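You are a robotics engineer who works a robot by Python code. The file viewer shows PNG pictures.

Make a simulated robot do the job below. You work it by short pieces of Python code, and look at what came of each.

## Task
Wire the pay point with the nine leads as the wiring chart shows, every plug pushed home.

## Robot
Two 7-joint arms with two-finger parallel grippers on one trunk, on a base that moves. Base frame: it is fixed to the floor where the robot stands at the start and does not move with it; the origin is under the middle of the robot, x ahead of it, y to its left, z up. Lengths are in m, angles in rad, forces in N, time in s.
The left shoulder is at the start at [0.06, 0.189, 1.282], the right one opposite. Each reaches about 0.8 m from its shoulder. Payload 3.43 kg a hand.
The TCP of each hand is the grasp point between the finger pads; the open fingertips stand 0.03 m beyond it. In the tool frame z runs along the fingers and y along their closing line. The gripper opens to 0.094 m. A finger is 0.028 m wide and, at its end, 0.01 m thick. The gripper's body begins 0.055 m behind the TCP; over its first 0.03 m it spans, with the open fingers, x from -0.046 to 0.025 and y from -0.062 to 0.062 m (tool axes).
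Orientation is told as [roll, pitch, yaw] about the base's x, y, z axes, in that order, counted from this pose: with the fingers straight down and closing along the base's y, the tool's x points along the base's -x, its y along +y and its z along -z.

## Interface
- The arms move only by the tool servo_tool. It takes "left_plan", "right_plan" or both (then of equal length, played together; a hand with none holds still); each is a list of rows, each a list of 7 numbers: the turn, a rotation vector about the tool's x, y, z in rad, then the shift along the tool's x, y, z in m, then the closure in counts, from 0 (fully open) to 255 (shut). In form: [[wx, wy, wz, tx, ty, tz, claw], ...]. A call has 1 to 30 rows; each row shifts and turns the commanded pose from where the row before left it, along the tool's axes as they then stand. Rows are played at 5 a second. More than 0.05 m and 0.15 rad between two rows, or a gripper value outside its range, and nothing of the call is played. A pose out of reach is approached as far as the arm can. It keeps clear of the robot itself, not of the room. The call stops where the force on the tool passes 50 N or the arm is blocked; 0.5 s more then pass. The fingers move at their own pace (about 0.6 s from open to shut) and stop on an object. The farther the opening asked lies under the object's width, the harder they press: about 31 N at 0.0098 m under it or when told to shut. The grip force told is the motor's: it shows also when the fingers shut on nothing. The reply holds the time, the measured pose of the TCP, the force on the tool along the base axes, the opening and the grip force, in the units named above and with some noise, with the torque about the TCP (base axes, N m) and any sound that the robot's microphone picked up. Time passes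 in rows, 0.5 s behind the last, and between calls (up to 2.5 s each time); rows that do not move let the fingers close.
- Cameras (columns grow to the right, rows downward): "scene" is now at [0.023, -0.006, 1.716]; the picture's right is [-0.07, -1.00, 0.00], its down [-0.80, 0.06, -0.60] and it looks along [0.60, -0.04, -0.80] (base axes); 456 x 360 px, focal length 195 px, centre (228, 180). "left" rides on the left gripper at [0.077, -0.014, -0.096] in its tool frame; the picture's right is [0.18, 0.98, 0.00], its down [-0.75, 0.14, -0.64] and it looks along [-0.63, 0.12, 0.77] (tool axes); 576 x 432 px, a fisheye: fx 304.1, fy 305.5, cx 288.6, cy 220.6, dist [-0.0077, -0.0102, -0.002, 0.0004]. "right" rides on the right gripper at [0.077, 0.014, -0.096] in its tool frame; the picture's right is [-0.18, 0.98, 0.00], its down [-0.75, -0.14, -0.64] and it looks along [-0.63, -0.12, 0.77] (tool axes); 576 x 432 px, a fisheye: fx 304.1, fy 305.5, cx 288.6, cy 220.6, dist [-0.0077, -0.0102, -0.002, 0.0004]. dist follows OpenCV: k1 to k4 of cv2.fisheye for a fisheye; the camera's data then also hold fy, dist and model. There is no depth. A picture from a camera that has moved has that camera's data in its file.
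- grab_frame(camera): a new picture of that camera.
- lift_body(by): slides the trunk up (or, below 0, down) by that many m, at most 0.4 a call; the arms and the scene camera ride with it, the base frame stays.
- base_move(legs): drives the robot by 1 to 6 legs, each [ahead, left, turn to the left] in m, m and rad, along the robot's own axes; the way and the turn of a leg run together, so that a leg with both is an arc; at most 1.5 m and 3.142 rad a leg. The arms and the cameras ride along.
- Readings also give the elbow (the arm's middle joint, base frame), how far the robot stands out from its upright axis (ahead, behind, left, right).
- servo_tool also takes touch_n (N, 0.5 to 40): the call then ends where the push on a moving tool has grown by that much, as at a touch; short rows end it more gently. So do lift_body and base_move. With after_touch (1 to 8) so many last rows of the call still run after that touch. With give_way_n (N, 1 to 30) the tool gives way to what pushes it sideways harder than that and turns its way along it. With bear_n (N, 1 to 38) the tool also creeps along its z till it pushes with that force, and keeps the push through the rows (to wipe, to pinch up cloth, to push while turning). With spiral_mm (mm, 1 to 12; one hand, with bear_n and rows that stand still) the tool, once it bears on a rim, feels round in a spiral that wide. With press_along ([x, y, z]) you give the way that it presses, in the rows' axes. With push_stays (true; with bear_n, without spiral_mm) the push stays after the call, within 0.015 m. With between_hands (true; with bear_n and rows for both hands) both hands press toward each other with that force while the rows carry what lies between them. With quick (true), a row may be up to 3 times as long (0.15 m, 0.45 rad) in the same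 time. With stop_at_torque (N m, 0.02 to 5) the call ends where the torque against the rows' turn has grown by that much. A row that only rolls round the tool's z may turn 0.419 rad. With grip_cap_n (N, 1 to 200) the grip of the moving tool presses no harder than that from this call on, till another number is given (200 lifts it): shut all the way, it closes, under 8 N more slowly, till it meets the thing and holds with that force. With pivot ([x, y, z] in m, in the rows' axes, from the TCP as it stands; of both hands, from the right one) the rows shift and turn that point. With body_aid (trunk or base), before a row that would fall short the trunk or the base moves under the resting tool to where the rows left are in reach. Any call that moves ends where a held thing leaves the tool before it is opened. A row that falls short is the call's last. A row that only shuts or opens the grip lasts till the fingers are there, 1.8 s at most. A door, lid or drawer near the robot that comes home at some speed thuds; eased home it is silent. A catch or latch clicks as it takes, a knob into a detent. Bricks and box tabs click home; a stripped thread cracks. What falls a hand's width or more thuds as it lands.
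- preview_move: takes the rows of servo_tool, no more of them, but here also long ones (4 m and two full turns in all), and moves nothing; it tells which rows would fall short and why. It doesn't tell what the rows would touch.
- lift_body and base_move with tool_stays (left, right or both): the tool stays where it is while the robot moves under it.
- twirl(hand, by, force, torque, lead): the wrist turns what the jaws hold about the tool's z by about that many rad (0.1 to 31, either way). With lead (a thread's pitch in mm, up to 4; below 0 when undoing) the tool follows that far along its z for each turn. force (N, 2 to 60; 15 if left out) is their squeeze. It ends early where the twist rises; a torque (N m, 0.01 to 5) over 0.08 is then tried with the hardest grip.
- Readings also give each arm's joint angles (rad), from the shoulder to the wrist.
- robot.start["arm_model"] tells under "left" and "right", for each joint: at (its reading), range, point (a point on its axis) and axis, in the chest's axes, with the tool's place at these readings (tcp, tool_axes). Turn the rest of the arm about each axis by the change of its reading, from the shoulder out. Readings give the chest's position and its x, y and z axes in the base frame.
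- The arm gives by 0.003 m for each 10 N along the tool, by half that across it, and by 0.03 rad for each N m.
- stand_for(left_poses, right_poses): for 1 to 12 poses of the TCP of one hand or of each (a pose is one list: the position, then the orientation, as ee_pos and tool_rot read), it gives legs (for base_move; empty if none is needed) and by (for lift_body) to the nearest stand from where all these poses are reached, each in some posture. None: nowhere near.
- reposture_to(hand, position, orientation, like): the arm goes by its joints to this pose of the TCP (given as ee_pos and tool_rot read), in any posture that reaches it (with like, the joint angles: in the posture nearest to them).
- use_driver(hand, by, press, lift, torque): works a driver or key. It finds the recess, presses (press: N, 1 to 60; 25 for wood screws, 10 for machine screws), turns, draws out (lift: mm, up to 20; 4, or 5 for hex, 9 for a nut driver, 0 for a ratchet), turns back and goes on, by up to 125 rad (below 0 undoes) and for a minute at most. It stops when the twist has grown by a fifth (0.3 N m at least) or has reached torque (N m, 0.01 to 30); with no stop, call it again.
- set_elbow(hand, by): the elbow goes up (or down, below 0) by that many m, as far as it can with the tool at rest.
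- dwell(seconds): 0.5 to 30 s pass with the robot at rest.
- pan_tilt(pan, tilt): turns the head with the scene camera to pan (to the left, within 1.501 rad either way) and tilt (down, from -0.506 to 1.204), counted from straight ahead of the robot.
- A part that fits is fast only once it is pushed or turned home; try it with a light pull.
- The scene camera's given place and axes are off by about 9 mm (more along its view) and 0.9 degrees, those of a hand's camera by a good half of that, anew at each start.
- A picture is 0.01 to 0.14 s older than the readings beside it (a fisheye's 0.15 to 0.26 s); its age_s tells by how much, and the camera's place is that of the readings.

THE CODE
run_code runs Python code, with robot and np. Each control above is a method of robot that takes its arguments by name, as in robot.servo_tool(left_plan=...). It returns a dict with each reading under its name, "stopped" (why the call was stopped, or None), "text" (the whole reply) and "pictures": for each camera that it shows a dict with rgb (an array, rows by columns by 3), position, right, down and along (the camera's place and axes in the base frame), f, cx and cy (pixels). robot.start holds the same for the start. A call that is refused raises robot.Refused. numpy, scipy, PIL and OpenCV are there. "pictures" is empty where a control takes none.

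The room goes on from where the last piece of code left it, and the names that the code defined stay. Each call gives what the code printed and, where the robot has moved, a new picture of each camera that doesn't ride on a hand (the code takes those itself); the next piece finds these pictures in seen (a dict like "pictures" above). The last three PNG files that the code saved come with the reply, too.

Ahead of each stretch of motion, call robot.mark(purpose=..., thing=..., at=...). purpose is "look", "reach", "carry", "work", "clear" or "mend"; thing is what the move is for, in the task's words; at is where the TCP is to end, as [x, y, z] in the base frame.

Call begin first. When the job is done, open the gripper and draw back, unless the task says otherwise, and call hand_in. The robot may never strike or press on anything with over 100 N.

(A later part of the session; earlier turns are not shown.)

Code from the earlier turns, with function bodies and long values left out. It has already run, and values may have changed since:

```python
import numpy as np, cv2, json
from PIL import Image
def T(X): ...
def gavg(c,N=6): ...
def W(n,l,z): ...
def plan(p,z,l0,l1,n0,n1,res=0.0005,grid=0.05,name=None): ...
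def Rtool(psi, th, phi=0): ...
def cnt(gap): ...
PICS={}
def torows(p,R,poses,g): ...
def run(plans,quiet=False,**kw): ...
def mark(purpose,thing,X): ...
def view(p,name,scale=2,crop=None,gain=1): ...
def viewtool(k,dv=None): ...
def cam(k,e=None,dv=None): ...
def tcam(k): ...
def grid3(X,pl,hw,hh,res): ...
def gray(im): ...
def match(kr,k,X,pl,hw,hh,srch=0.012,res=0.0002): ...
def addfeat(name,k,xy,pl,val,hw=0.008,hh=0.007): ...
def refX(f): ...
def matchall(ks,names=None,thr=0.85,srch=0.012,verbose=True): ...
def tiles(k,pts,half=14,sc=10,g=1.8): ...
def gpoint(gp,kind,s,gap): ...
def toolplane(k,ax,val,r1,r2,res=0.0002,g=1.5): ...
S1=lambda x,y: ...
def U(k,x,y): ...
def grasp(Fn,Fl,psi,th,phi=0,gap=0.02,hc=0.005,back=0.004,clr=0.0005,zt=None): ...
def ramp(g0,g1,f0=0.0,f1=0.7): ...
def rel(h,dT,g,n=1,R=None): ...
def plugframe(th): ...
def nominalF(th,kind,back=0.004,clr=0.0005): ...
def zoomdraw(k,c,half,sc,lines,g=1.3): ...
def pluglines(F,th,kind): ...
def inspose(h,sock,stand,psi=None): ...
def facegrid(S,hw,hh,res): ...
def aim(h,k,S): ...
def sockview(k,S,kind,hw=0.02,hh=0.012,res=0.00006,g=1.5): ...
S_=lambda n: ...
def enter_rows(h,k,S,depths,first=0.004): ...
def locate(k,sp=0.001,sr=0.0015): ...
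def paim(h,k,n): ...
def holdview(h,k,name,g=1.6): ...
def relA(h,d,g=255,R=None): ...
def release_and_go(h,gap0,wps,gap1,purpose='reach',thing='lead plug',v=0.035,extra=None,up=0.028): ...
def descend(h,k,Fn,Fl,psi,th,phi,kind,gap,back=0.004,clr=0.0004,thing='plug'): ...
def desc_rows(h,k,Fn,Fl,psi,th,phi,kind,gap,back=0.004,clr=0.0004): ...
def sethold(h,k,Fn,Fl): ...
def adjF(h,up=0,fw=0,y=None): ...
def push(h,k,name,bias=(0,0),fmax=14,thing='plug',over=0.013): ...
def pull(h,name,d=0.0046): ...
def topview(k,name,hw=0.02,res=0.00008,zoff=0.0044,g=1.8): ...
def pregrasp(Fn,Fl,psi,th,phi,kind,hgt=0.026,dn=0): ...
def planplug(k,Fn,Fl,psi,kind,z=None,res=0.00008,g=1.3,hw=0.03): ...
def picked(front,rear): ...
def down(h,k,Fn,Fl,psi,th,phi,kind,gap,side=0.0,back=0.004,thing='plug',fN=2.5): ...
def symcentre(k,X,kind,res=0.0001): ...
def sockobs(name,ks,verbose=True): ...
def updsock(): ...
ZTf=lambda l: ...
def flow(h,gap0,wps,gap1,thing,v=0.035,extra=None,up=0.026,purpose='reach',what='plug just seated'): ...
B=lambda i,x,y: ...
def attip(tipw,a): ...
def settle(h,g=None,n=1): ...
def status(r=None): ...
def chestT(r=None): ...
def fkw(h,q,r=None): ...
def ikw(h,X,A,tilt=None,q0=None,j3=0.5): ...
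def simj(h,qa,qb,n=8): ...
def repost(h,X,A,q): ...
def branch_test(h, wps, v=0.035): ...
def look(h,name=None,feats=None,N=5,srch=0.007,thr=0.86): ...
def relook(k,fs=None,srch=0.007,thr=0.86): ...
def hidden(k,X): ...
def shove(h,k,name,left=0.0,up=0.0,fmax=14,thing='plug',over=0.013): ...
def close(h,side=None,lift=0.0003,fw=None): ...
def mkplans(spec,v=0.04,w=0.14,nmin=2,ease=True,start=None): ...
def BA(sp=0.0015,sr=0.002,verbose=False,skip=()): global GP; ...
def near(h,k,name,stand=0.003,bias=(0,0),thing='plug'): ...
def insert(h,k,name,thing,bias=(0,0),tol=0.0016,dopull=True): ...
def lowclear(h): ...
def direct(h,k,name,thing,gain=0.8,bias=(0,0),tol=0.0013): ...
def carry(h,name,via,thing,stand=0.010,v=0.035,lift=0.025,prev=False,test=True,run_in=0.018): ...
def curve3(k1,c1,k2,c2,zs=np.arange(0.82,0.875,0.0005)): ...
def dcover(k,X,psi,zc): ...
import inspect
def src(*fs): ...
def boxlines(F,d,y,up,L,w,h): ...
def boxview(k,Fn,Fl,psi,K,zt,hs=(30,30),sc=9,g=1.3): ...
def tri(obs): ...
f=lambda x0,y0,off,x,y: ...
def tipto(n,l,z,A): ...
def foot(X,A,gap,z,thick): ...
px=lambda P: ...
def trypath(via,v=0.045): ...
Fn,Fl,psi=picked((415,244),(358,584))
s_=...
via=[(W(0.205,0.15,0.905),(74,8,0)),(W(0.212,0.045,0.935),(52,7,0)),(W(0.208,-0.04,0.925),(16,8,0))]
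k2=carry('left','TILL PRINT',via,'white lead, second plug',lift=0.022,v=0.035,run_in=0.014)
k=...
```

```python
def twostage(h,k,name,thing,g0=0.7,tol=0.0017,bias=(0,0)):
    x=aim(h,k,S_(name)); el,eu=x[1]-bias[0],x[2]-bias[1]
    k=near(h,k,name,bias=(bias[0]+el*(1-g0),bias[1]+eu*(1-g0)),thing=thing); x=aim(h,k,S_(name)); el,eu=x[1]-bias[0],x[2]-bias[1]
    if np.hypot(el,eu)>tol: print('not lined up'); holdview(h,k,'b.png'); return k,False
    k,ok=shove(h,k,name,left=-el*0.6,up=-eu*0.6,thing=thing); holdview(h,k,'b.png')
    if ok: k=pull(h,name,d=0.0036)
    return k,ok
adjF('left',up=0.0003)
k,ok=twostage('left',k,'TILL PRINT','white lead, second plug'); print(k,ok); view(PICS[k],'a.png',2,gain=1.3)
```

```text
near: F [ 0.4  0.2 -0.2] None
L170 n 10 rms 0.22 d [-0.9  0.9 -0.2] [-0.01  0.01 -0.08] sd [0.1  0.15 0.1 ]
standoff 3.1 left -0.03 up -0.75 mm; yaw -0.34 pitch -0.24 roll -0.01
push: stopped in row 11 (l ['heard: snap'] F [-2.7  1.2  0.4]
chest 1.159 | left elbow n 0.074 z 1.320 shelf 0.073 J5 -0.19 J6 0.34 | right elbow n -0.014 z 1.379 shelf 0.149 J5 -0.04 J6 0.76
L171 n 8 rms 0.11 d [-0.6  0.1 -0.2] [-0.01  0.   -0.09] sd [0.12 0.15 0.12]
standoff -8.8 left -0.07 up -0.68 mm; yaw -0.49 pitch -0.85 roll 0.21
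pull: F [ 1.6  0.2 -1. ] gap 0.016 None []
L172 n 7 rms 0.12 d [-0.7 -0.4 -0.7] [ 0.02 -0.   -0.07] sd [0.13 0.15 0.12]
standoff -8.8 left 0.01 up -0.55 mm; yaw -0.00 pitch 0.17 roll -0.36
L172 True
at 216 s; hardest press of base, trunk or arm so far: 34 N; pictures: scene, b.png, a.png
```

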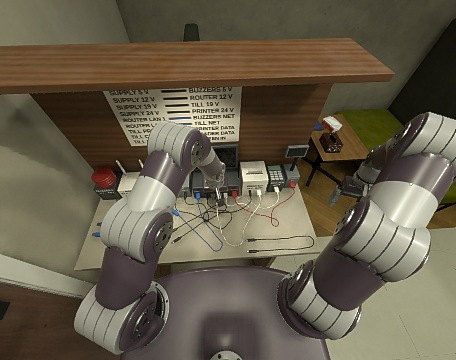

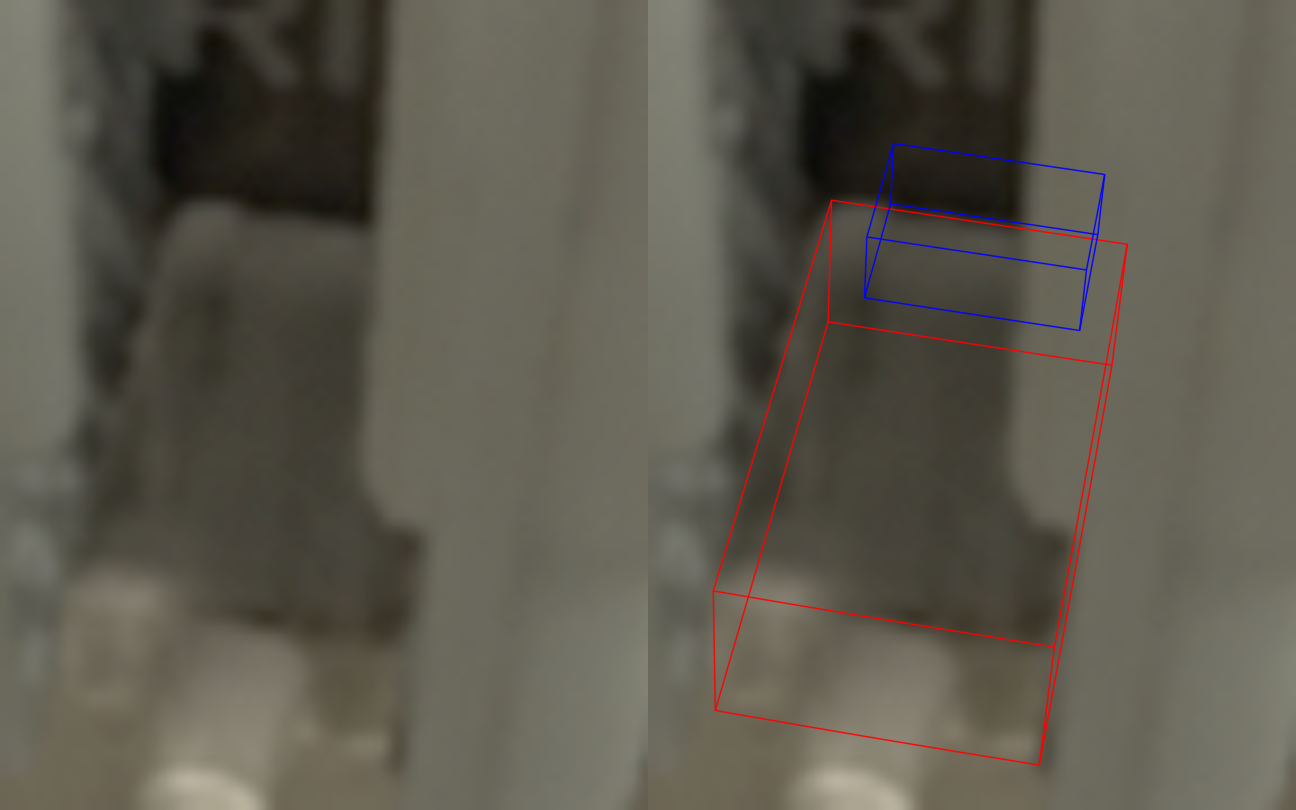

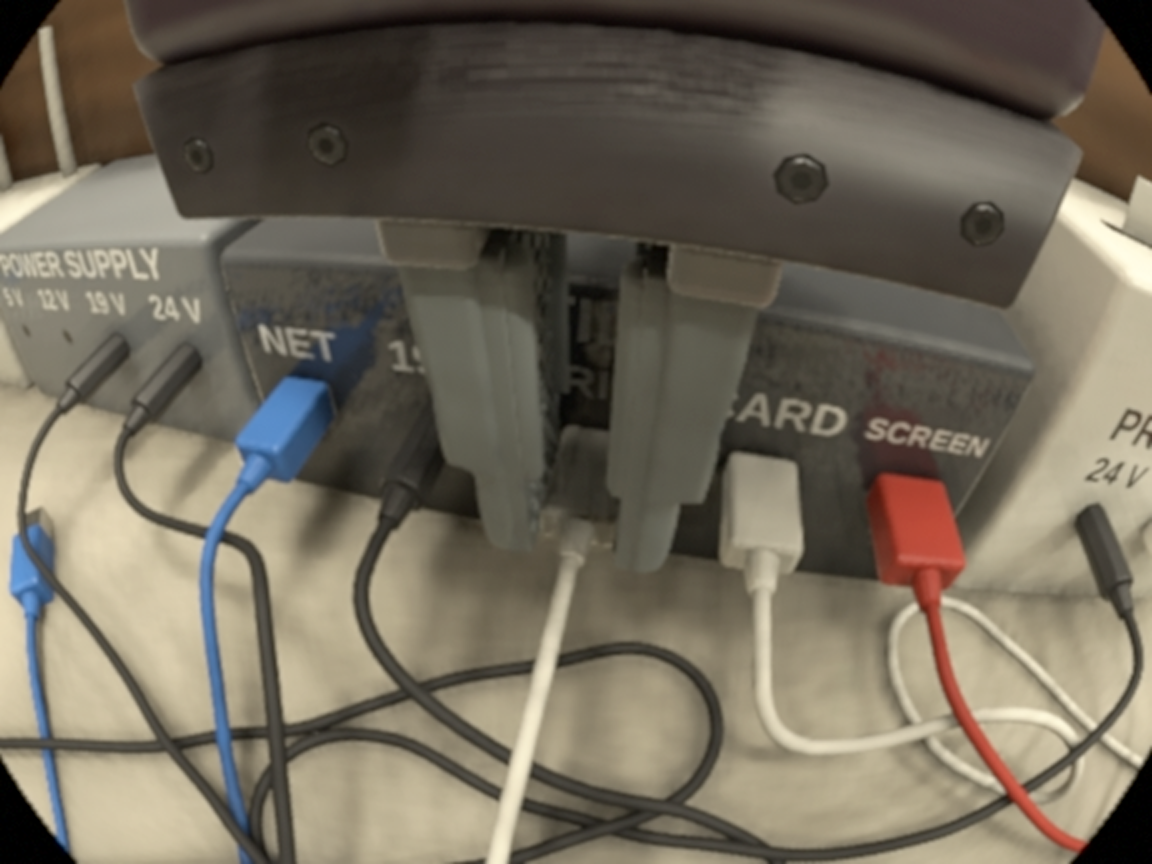

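```python
c1=[(95,380),(72,410),(59,450),(58,490),(72,520),(105,555),(140,592),(172,640),(205,685)]
c2=[(960,772),(900,785),(840,802),(780,820),(720,840),(665,860)]
curve3('L169',c1,'L168',c2,zs=np.arange(0.82,0.885,0.0005))
c2=[(800,855),(750,853),(700,853),(650,857),(610,861)]
print(); curve3('L169',c1[:4],'L166',c2,zs=np.arange(0.82,0.885,0.0005))
ZT=ZTf(0.14)-0.0003
Image.fromarray(np.hstack([planplug('L169',0.1889,0.1439,58.8,'rj'),planplug('L168',0.1889,0.1439,58.8,'rj')])).save('b.png')
ps=gavg('scene',8); plan(ps,0.822,0.52,-0.55,-0.05,0.33,0.0008,name='a.png');
```

```text
(95, 380) [0.2383 0.1152 0.8605] 0.6
(72, 410) [0.224  0.1154 0.8585] 0.9
(59, 450) [0.2108 0.1141 0.852 ] 0.9
(58, 490) [0.2021 0.1148 0.841 ] 11.5
(72, 520) [0.201  0.1181 0.8255] 22.4
(105, 555) [0.1968 0.0964 0.82  ] 65.6
(140, 592) [0.1903 0.0708 0.82  ] 131.4
(172, 640) [0.1806 0.0483 0.82  ] 184.2
(205, 685) [0.1726 0.0296 0.82  ] 217.8

(95, 380) [0.2388 0.1161 0.86  ] 0.7
(72, 410) [0.2244 0.1163 0.858 ] 0.2
(59, 450) [0.2111 0.115  0.8515] 0.2
(58, 490) [0.2037 0.1195 0.838 ] 17.1
at 216 s; hardest press of base, trunk or arm so far: 34 N; pictures: b.png, a.png
```

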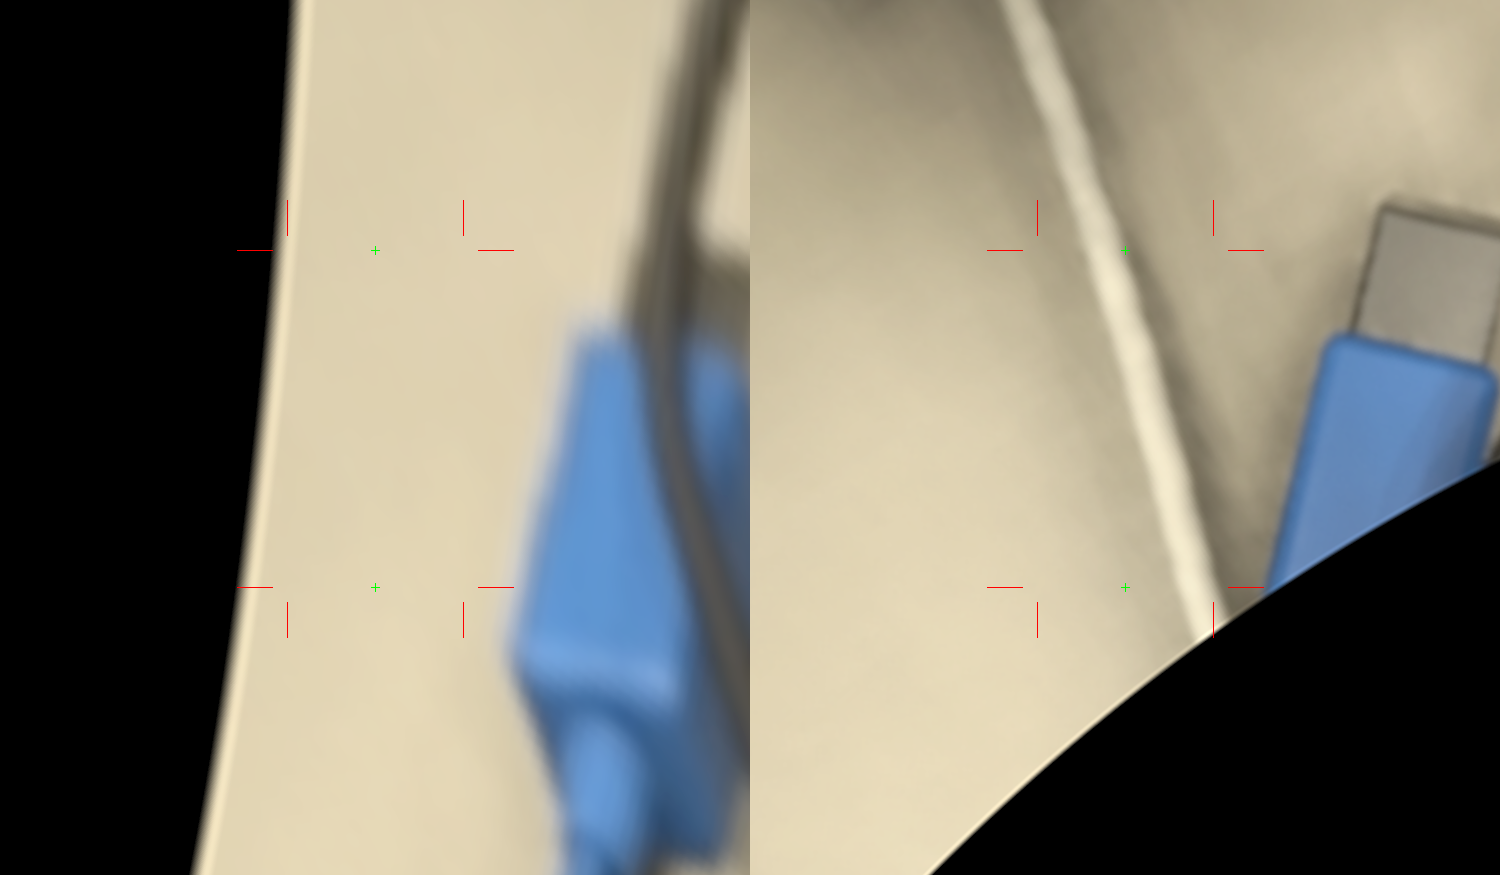

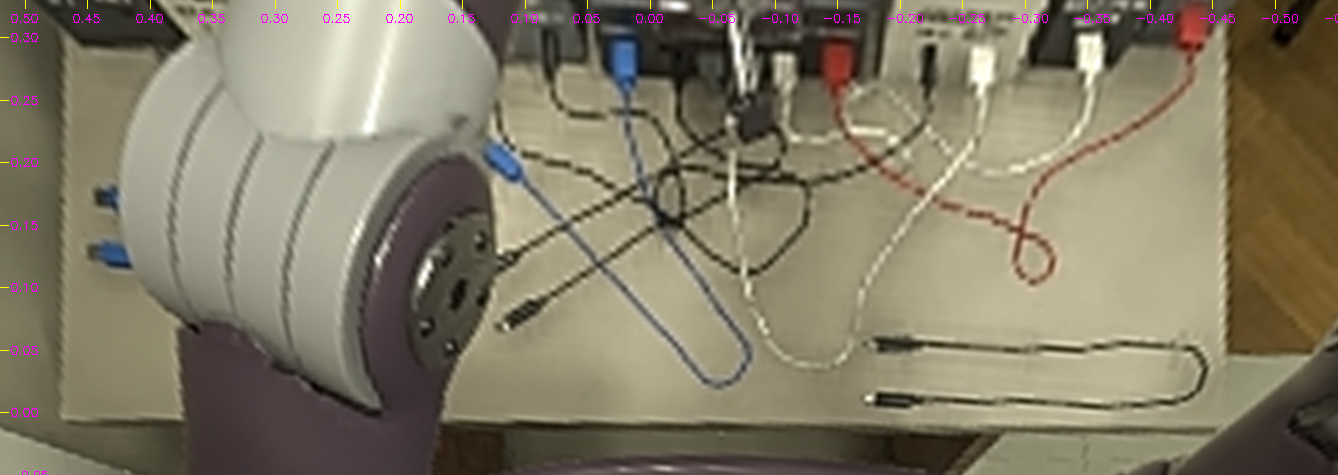

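```python
Fn,Fl,psi=0.2043,0.1246,46
X,A=pregrasp(Fn,Fl,psi,7,0,'rj',hgt=0.036); X=X+Rtool(*A)[:,1]*0.02
print(T(X))
wps=[(W(0.215,-0.015,0.938),(22,5,0)),(W(0.19,0.085,0.922),(42,6,0)),(X,A)]
bt=branch_test('left',wps); print(bt)
if 'every row' in bt[1]:
    r=flow('left',0.024,wps,0.022,'blue lead, second plug',v=0.035,what='white plug in TILL PRINT')
    if r:
        status(); k=look('left'); view(PICS[k],'a.png',2,gain=1.3); Image.fromarray(planplug(k,Fn,Fl,psi,'rj')).save('b.png')
```

```text
[0.1719 0.1198 0.8885]
(9, 'every row is in reach')
opened: gap 0.0242 F [0.9, -0.6, -0.8] None
left pos [0.1708 0.1225 0.8892] ang [45.8  6.7  0.2] F [ 1.1 -0.1 -0.3] gap 0.0242 grip 0.1 q [-0.017, 0.574, 0.414, 1.939, -0.572, 0.161, 1.386]
t 219.5 stopped None ["left joints allow a turn about the tool's z of: [4.712, -1.92]", 'hardest press of base, trunk or arm so far: 34 N', 'stops so far: 1']
chest z 1.1588
chest 1.159 | left elbow n 0.062 z 1.349 shelf 0.075 J5 -0.57 J6 0.16 | right elbow n -0.014 z 1.379 shelf 0.149 J5 -0.04 J6 0.76
L173 n 2 rms 0.08 d [-0.9  0.4 -0.4] [-0.    0.01  0.01] sd [0.61 0.19 0.39]
at 220 s; hardest press of base, trunk or arm so far: 34 N; pictures: scene, a.png, b.png
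```

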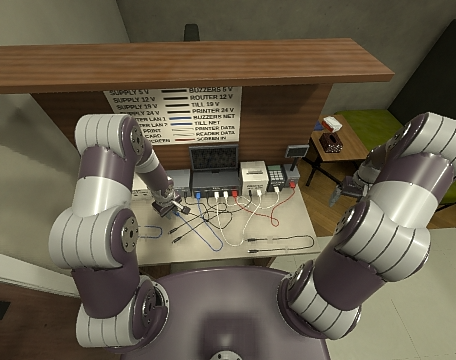

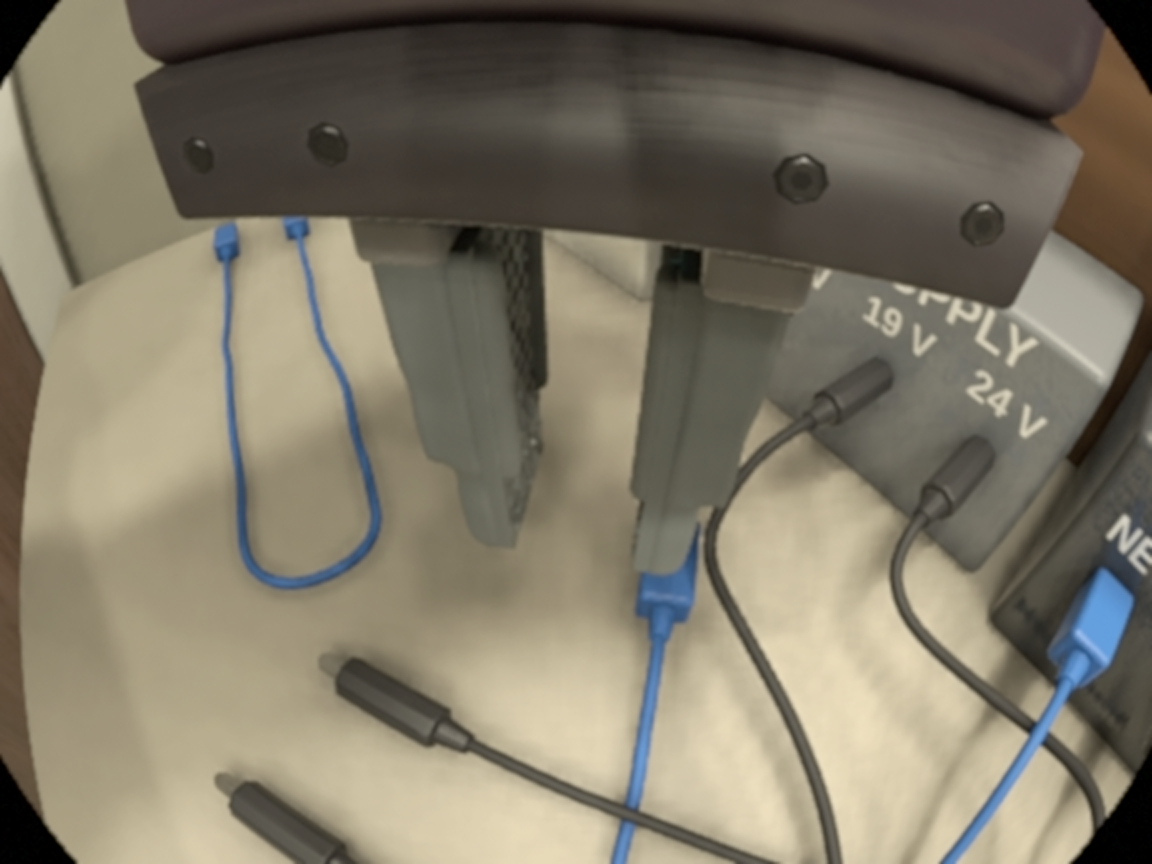

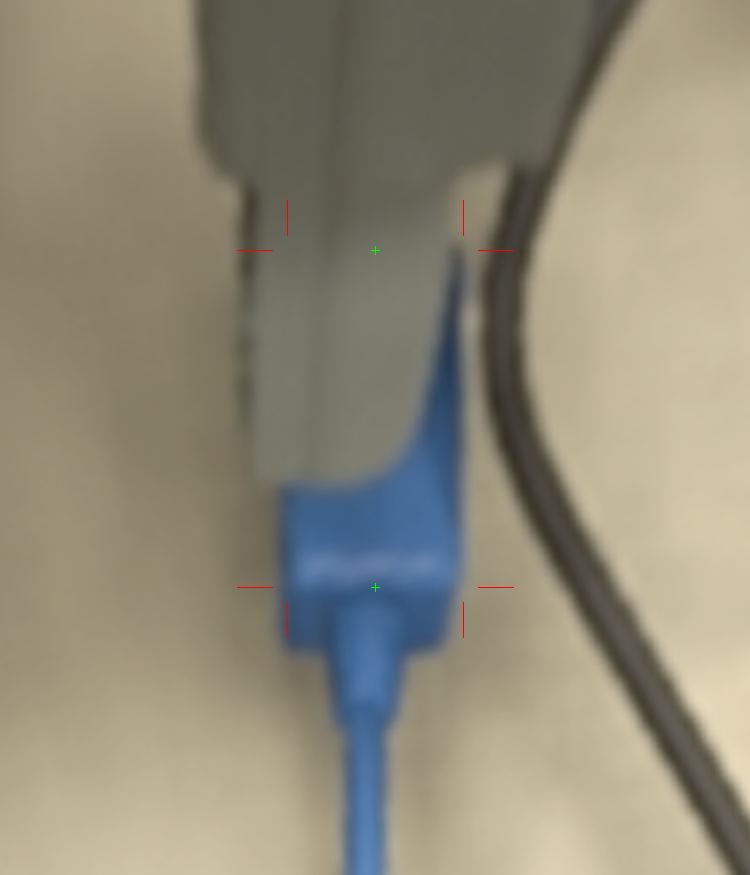

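```python
c1=[(805,425),(770,447),(740,480),(718,515),(711,545),(718,580),(735,615),(762,665),(792,720),(817,785),(833,850)]
c2=[(95,380),(72,410),(59,450),(58,490),(72,520),(105,555),(140,592),(172,640),(205,685),(250,738),(300,800)]
curve3('L173',c1,'L169',c2,zs=np.arange(0.82,0.885,0.0005))
print(ZT)
```

```text
(805, 425) [0.2376 0.1147 0.8605] 0.2
(770, 447) [0.2247 0.1156 0.8585] 0.3
(740, 480) [0.2139 0.1145 0.8535] 0.2
(718, 515) [0.2055 0.1122 0.8475] 0.3
(711, 545) [0.1997 0.1075 0.8445] 0.3
(718, 580) [0.1958 0.0995 0.842 ] 0.2
(735, 615) [0.1929 0.0898 0.8415] 0.2
(762, 665) [0.1898 0.0761 0.8405] 0.2
(792, 720) [0.1861 0.0614 0.8405] 0.3
(817, 785) [0.1813 0.0458 0.838 ] 0.2
(833, 850) [0.1748 0.0313 0.836 ] 0.2
0.82082
at 220 s; hardest press of base, trunk or arm so far: 34 N; pictures: none, as the robot has not moved
```

```python
Fn,Fl,psi=picked((372,245),(372,583))
G=grasp(Fn,Fl,psi,7,0,gap=0.0205,hc=0.006,clr=0); Rg=Rtool(psi,7,0); Xp=G-Rg[:,2]*0.0158; y=Rg[:,1]
p0,Ra=viewtool(k)
poses=[(Xp+y*0.0195-Rg[:,2]*0.010,Rg),(Xp+y*0.019-Rg[:,2]*0.002,Rg),(Xp+y*0.016,Rg),(Xp+y*0.010,Rg),(Xp+y*0.004,Rg),(Xp+y*0.001,Rg),(Xp+y*0.0003,Rg)]
rows=torows(p0,Ra,poses,[cnt(0.0205)]*len(poses))+[[0,0,0,0,0,0,cnt(0.0205)]]*2
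print(robot.preview_move(left_plan=rows)['text'][:100])
mark('reach','blue lead, second plug',G)
r=run({'left_plan':rows}); status()
k=look('left'); view(PICS[k],'a.png',2,gain=1.3); Image.fromarray(planplug(k,Fn,Fl,psi,'rj')).save('b.png'); print(T(viewtool(k)[0])-T(Xp))
```

```text
F [0.2044 0.1251 0.8328] psi 46.0 len 0.027
every row is in reach
left pos [0.1889 0.1073 0.8679] ang [45.8  7.6  0.1] F [-0.8  0.1 -0.4] gap 0.0206 grip 0.1 q [-0.068, 0.625, 0.487, 1.803, -0.628, 0.173, 1.487]
t 221.4 stopped None ["left joints allow a turn about the tool's z of: [4.887, -1.745]", 'hardest press of base, trunk or arm so far: 34 N', 'stops so far: 1']
chest 1.159 | left elbow n 0.073 z 1.329 shelf 0.071 J5 -0.63 J6 0.17 | right elbow n -0.014 z 1.379 shelf 0.149 J5 -0.04 J6 0.76
L174 n 1 rms 0.02 d [-0.5 -0.  -1. ] [ 0.01  0.01 -0.  ] sd [0.94 0.2  0.51]
[ 0.0013 -0.001  -0.0001]
at 221 s; hardest press of base, trunk or arm so far: 34 N; pictures: scene, a.png, b.png
```

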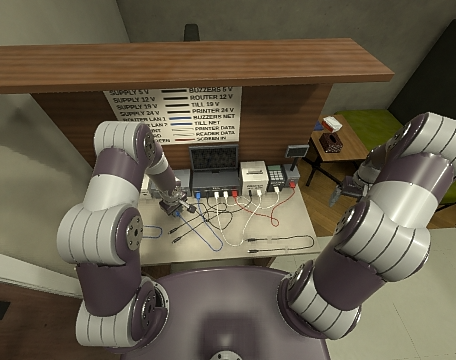

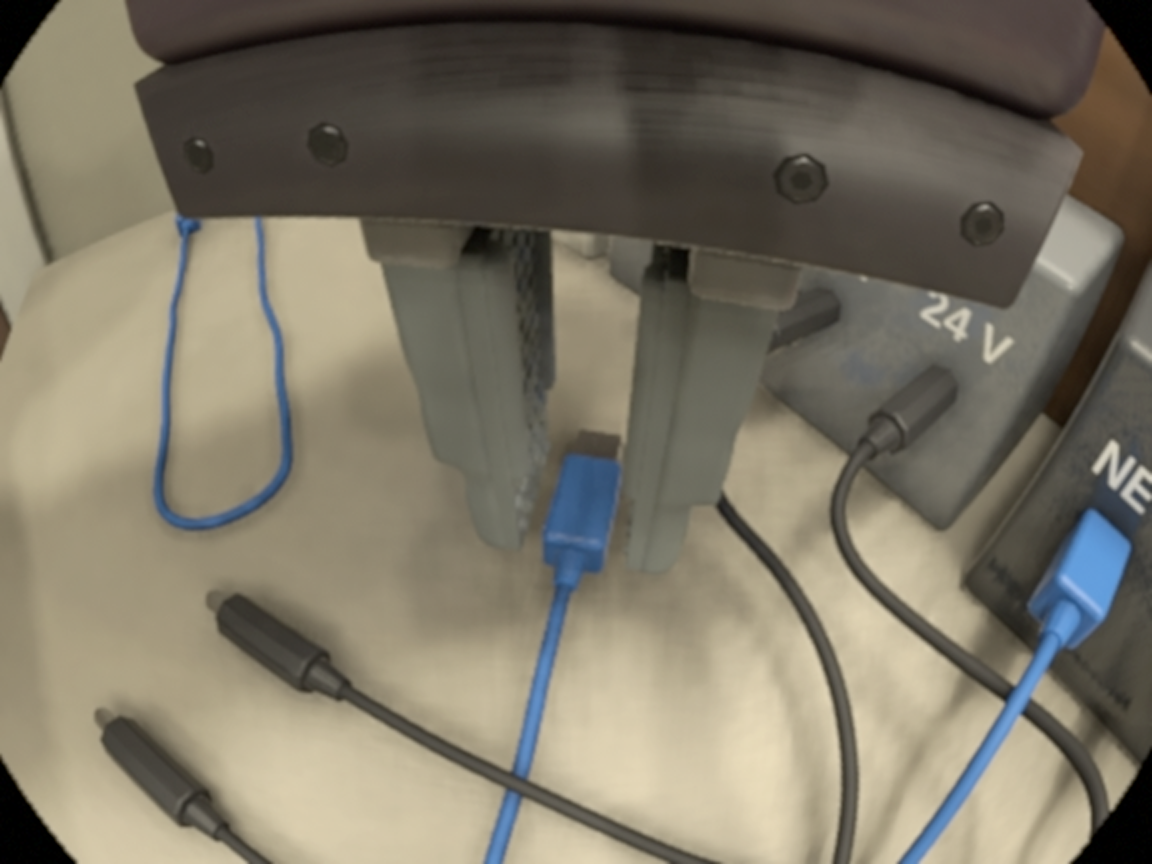

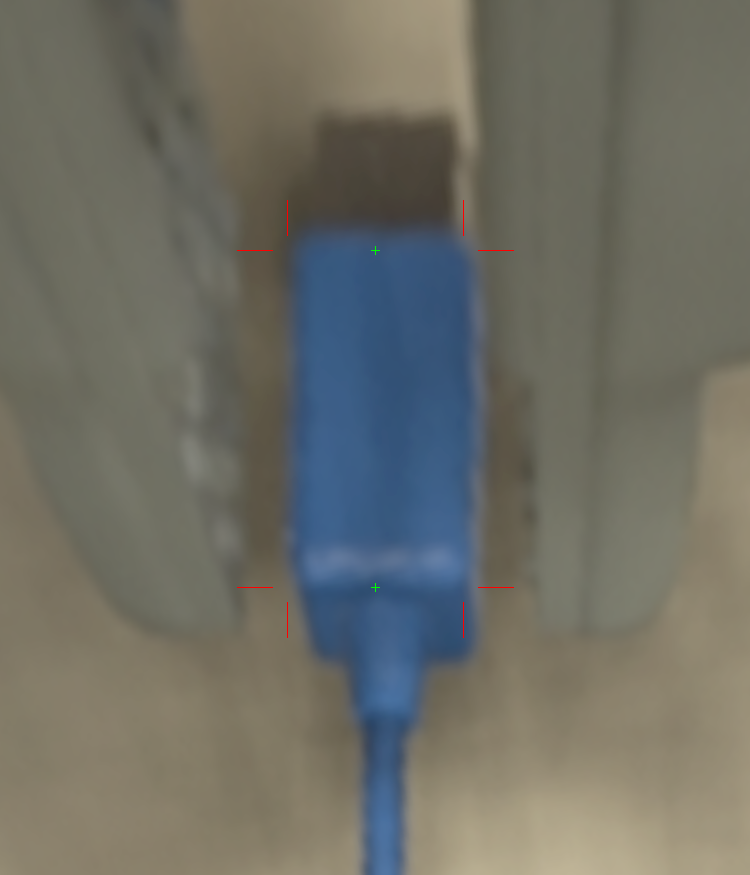

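```python
Fn,Fl,psi=picked((386,231),(383,572))
k2=down('left',k,Fn,Fl,psi,7,0,'rj',0.0205,thing='blue lead, second plug')
if k2:
    k=k2
    if lowclear('left')<0.0035: k=close('left'); view(PICS[k],'a.png',2,gain=1.3)
```

```text
F [0.2061 0.1255 0.8328] psi 45.5 len 0.0273
down: stopped in row 8 (left hand):  reading-target [-0.5 -0.6 -0.3] F [-0.7, 0.1, -1.2] q [-0.054, 0.654, 0.524, 1.756, -0.654, 0.152, 1.501]
no features
seen-target [-0.3 -0.8  0.9] tips over counter 0.8 mm ang [45.8  7.1 -0.2]
fw 0.0 side 0.0 gap 0.0139 grip 30.7 F [-0.5, 0.4, 0.6] None
no features
vision-nominal: fw 0.7 up -0.8 side 0.4
at 224 s; hardest press of base, trunk or arm so far: 34 N; pictures: scene, b.png, a.png
```

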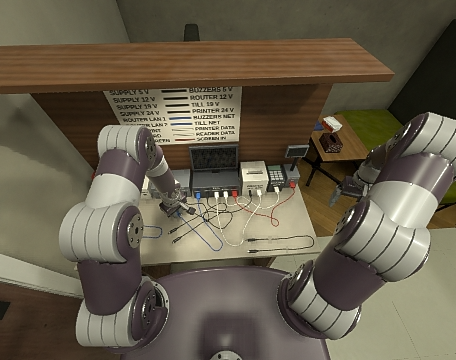

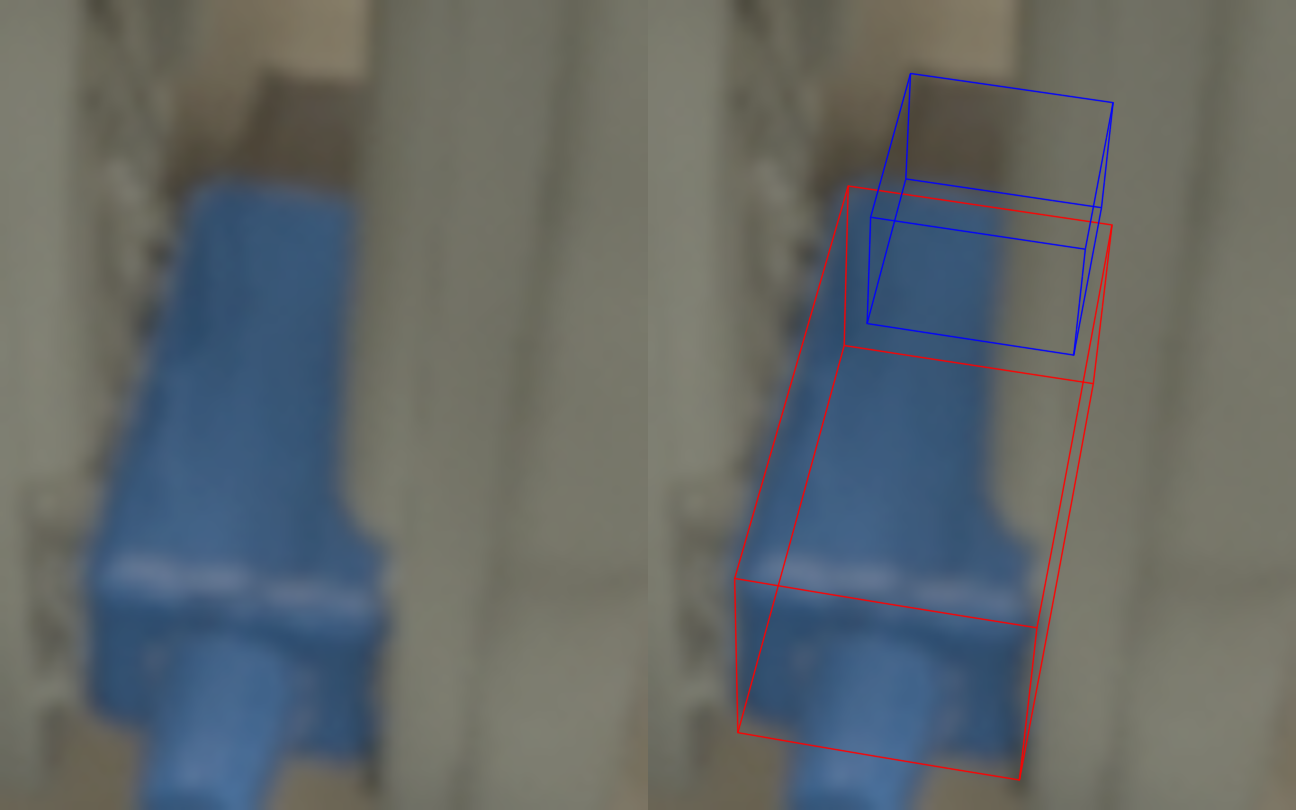

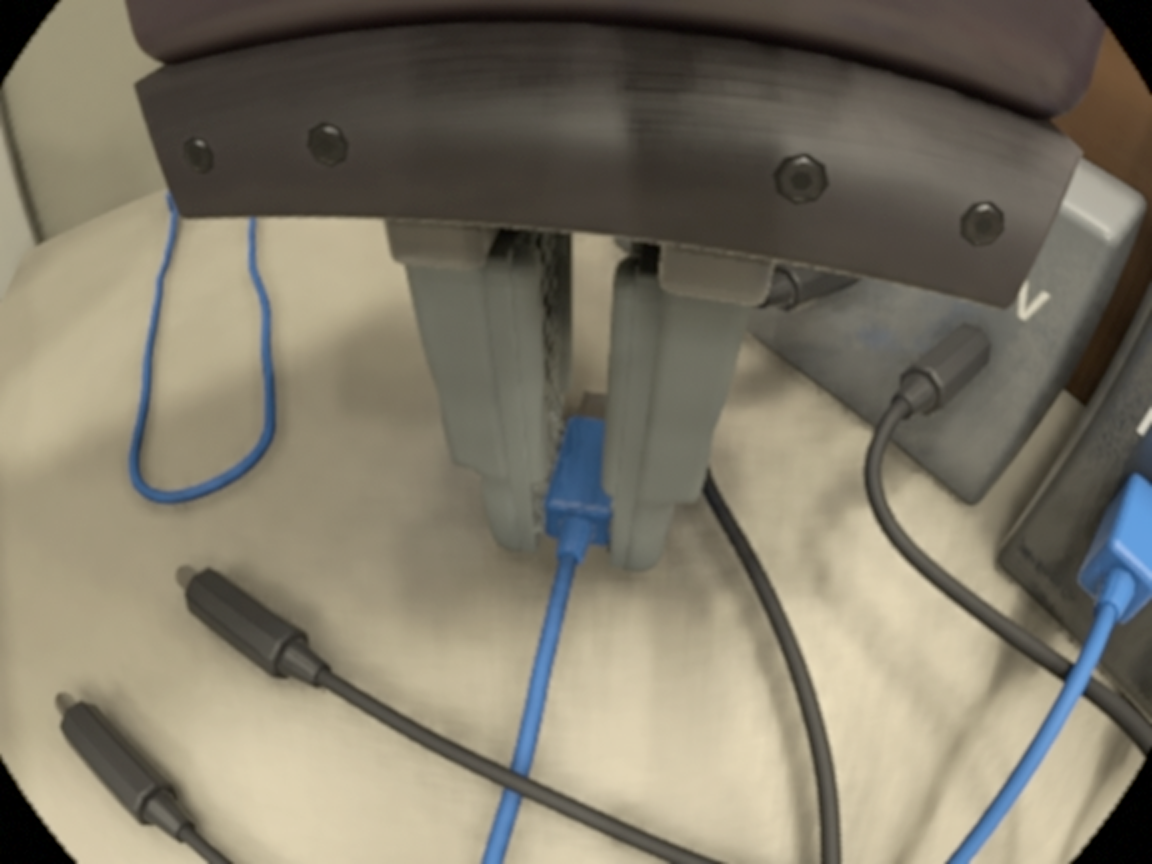

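```python
s_=inspect.getsource(carry).replace("test=True,run_in=0.018):","test=True,run_in=0.018,off=(0,0)):").replace("X,A=inspose(h,SOCK[name],stand);","X,A=inspose(h,SOCK[name],stand); X=X+AY*off[0]+Z3*off[1];")
SRC_carry=s_; exec(s_)
adjF('left',up=0.0013,fw=-0.0004)
via=[(W(0.197,0.15,0.893),(40,6,0)),(W(0.207,0.22,0.897),(16,6,0))]
k2=carry('left','ROUTER LAN2',via,'blue lead, second plug',lift=0.02,v=0.03,run_in=0.014,off=(0,0.0012))
if k2: k=k2
```

```text
left pos [0.2301 0.2504 0.8866] ang [ 0.6  7.  -0.3] F [-0.2 -0.1  0.3] gap 0.0139 grip 30.9 q [0.356, 0.846, 0.106, 1.801, 0.169, 0.276, -0.499]
t 227.3 stopped None ["left joints allow a turn about the tool's z of: [2.443, -3.491]", 'hardest press of base, trunk or arm so far: 34 N', 'stops so far: 1']
chest 1.159 | left elbow n 0.076 z 1.328 shelf 0.068 J5 0.17 J6 0.28 | right elbow n -0.014 z 1.379 shelf 0.149 J5 -0.04 J6 0.76
L177 n 15 rms 0.81 d [-1.7 -0.9  1.1] [ 0.05 -0.03  0.1 ] sd [0.08 0.16 0.1 ]
standoff 10.8 left -0.69 up -0.49 mm; yaw -0.21 pitch -0.08 roll -0.22
at 227 s; hardest press of base, trunk or arm so far: 34 N; pictures: scene, a.png, b.png, c.png
```

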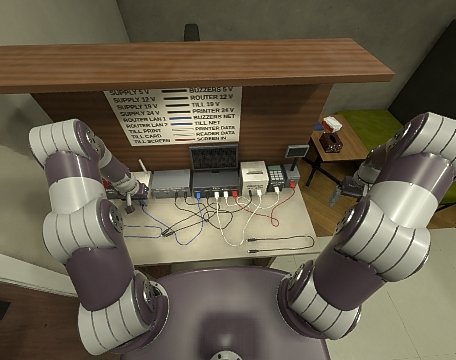

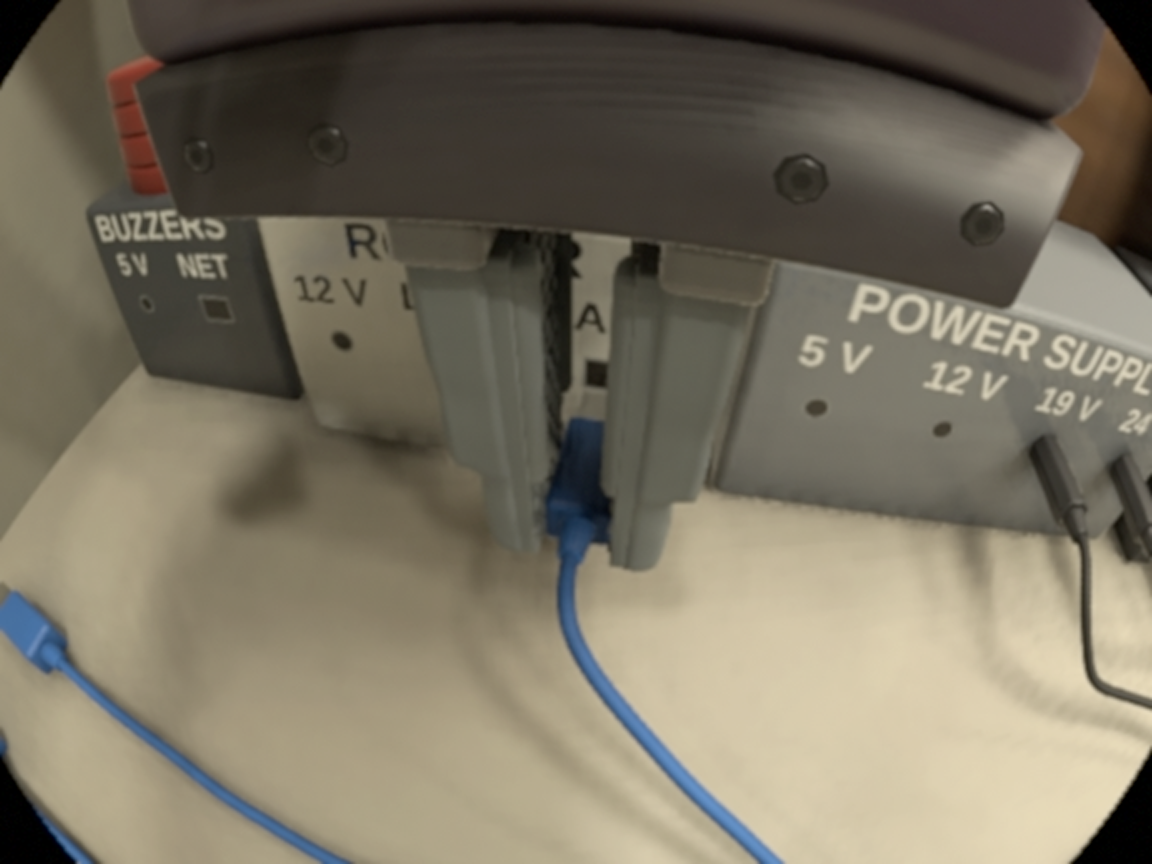

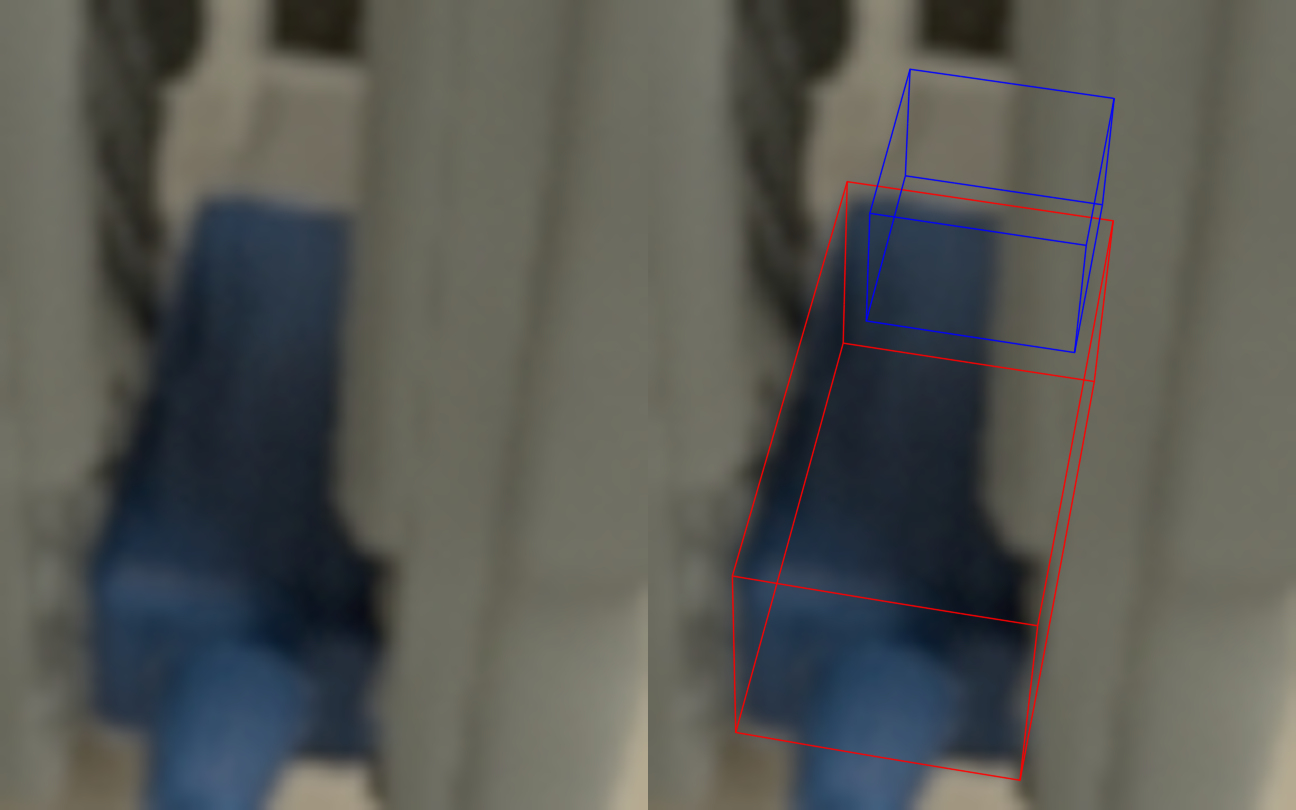

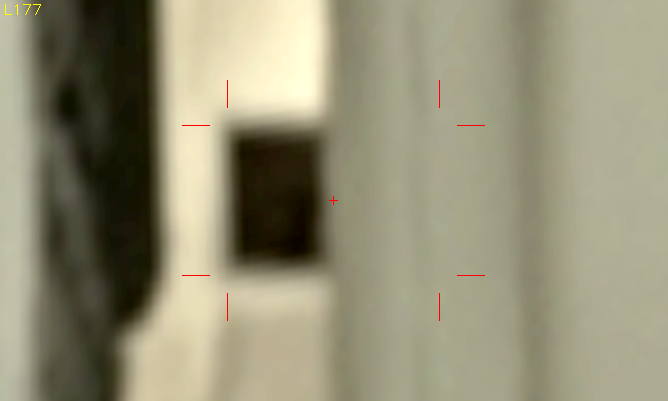

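```python
adjF('left',up=-0.0003)
k,ok=direct('left',k,'ROUTER LAN2','blue lead, second plug'); print(k,ok); view(PICS[k],'a.png',2,gain=1.3)
```

```text
push: stopped in row 14 (l ['heard: snap'] F [-4.5  2.3 -0.2]
chest 1.159 | left elbow n 0.085 z 1.315 shelf 0.066 J5 0.11 J6 0.36 | right elbow n -0.014 z 1.379 shelf 0.149 J5 -0.04 J6 0.76
L178 n 19 rms 0.82 d [-1.3  0.   0.9] [ 0.01 -0.04  0.04] sd [0.07 0.09 0.07]
standoff -11.8 left -0.20 up -0.13 mm; yaw -0.02 pitch -0.64 roll -0.26
pull: F [ 2.7  0.2 -1.2] gap 0.0139 None []
L179 n 19 rms 0.83 d [-2.7  0.3  0.9] [ 0.02 -0.03  0.02] sd [0.07 0.09 0.07]
standoff -11.8 left -0.22 up -0.04 mm; yaw -0.12 pitch -0.06 roll -0.25
L179 True
at 232 s; hardest press of base, trunk or arm so far: 34 N; pictures: scene, b.png, a.png
```

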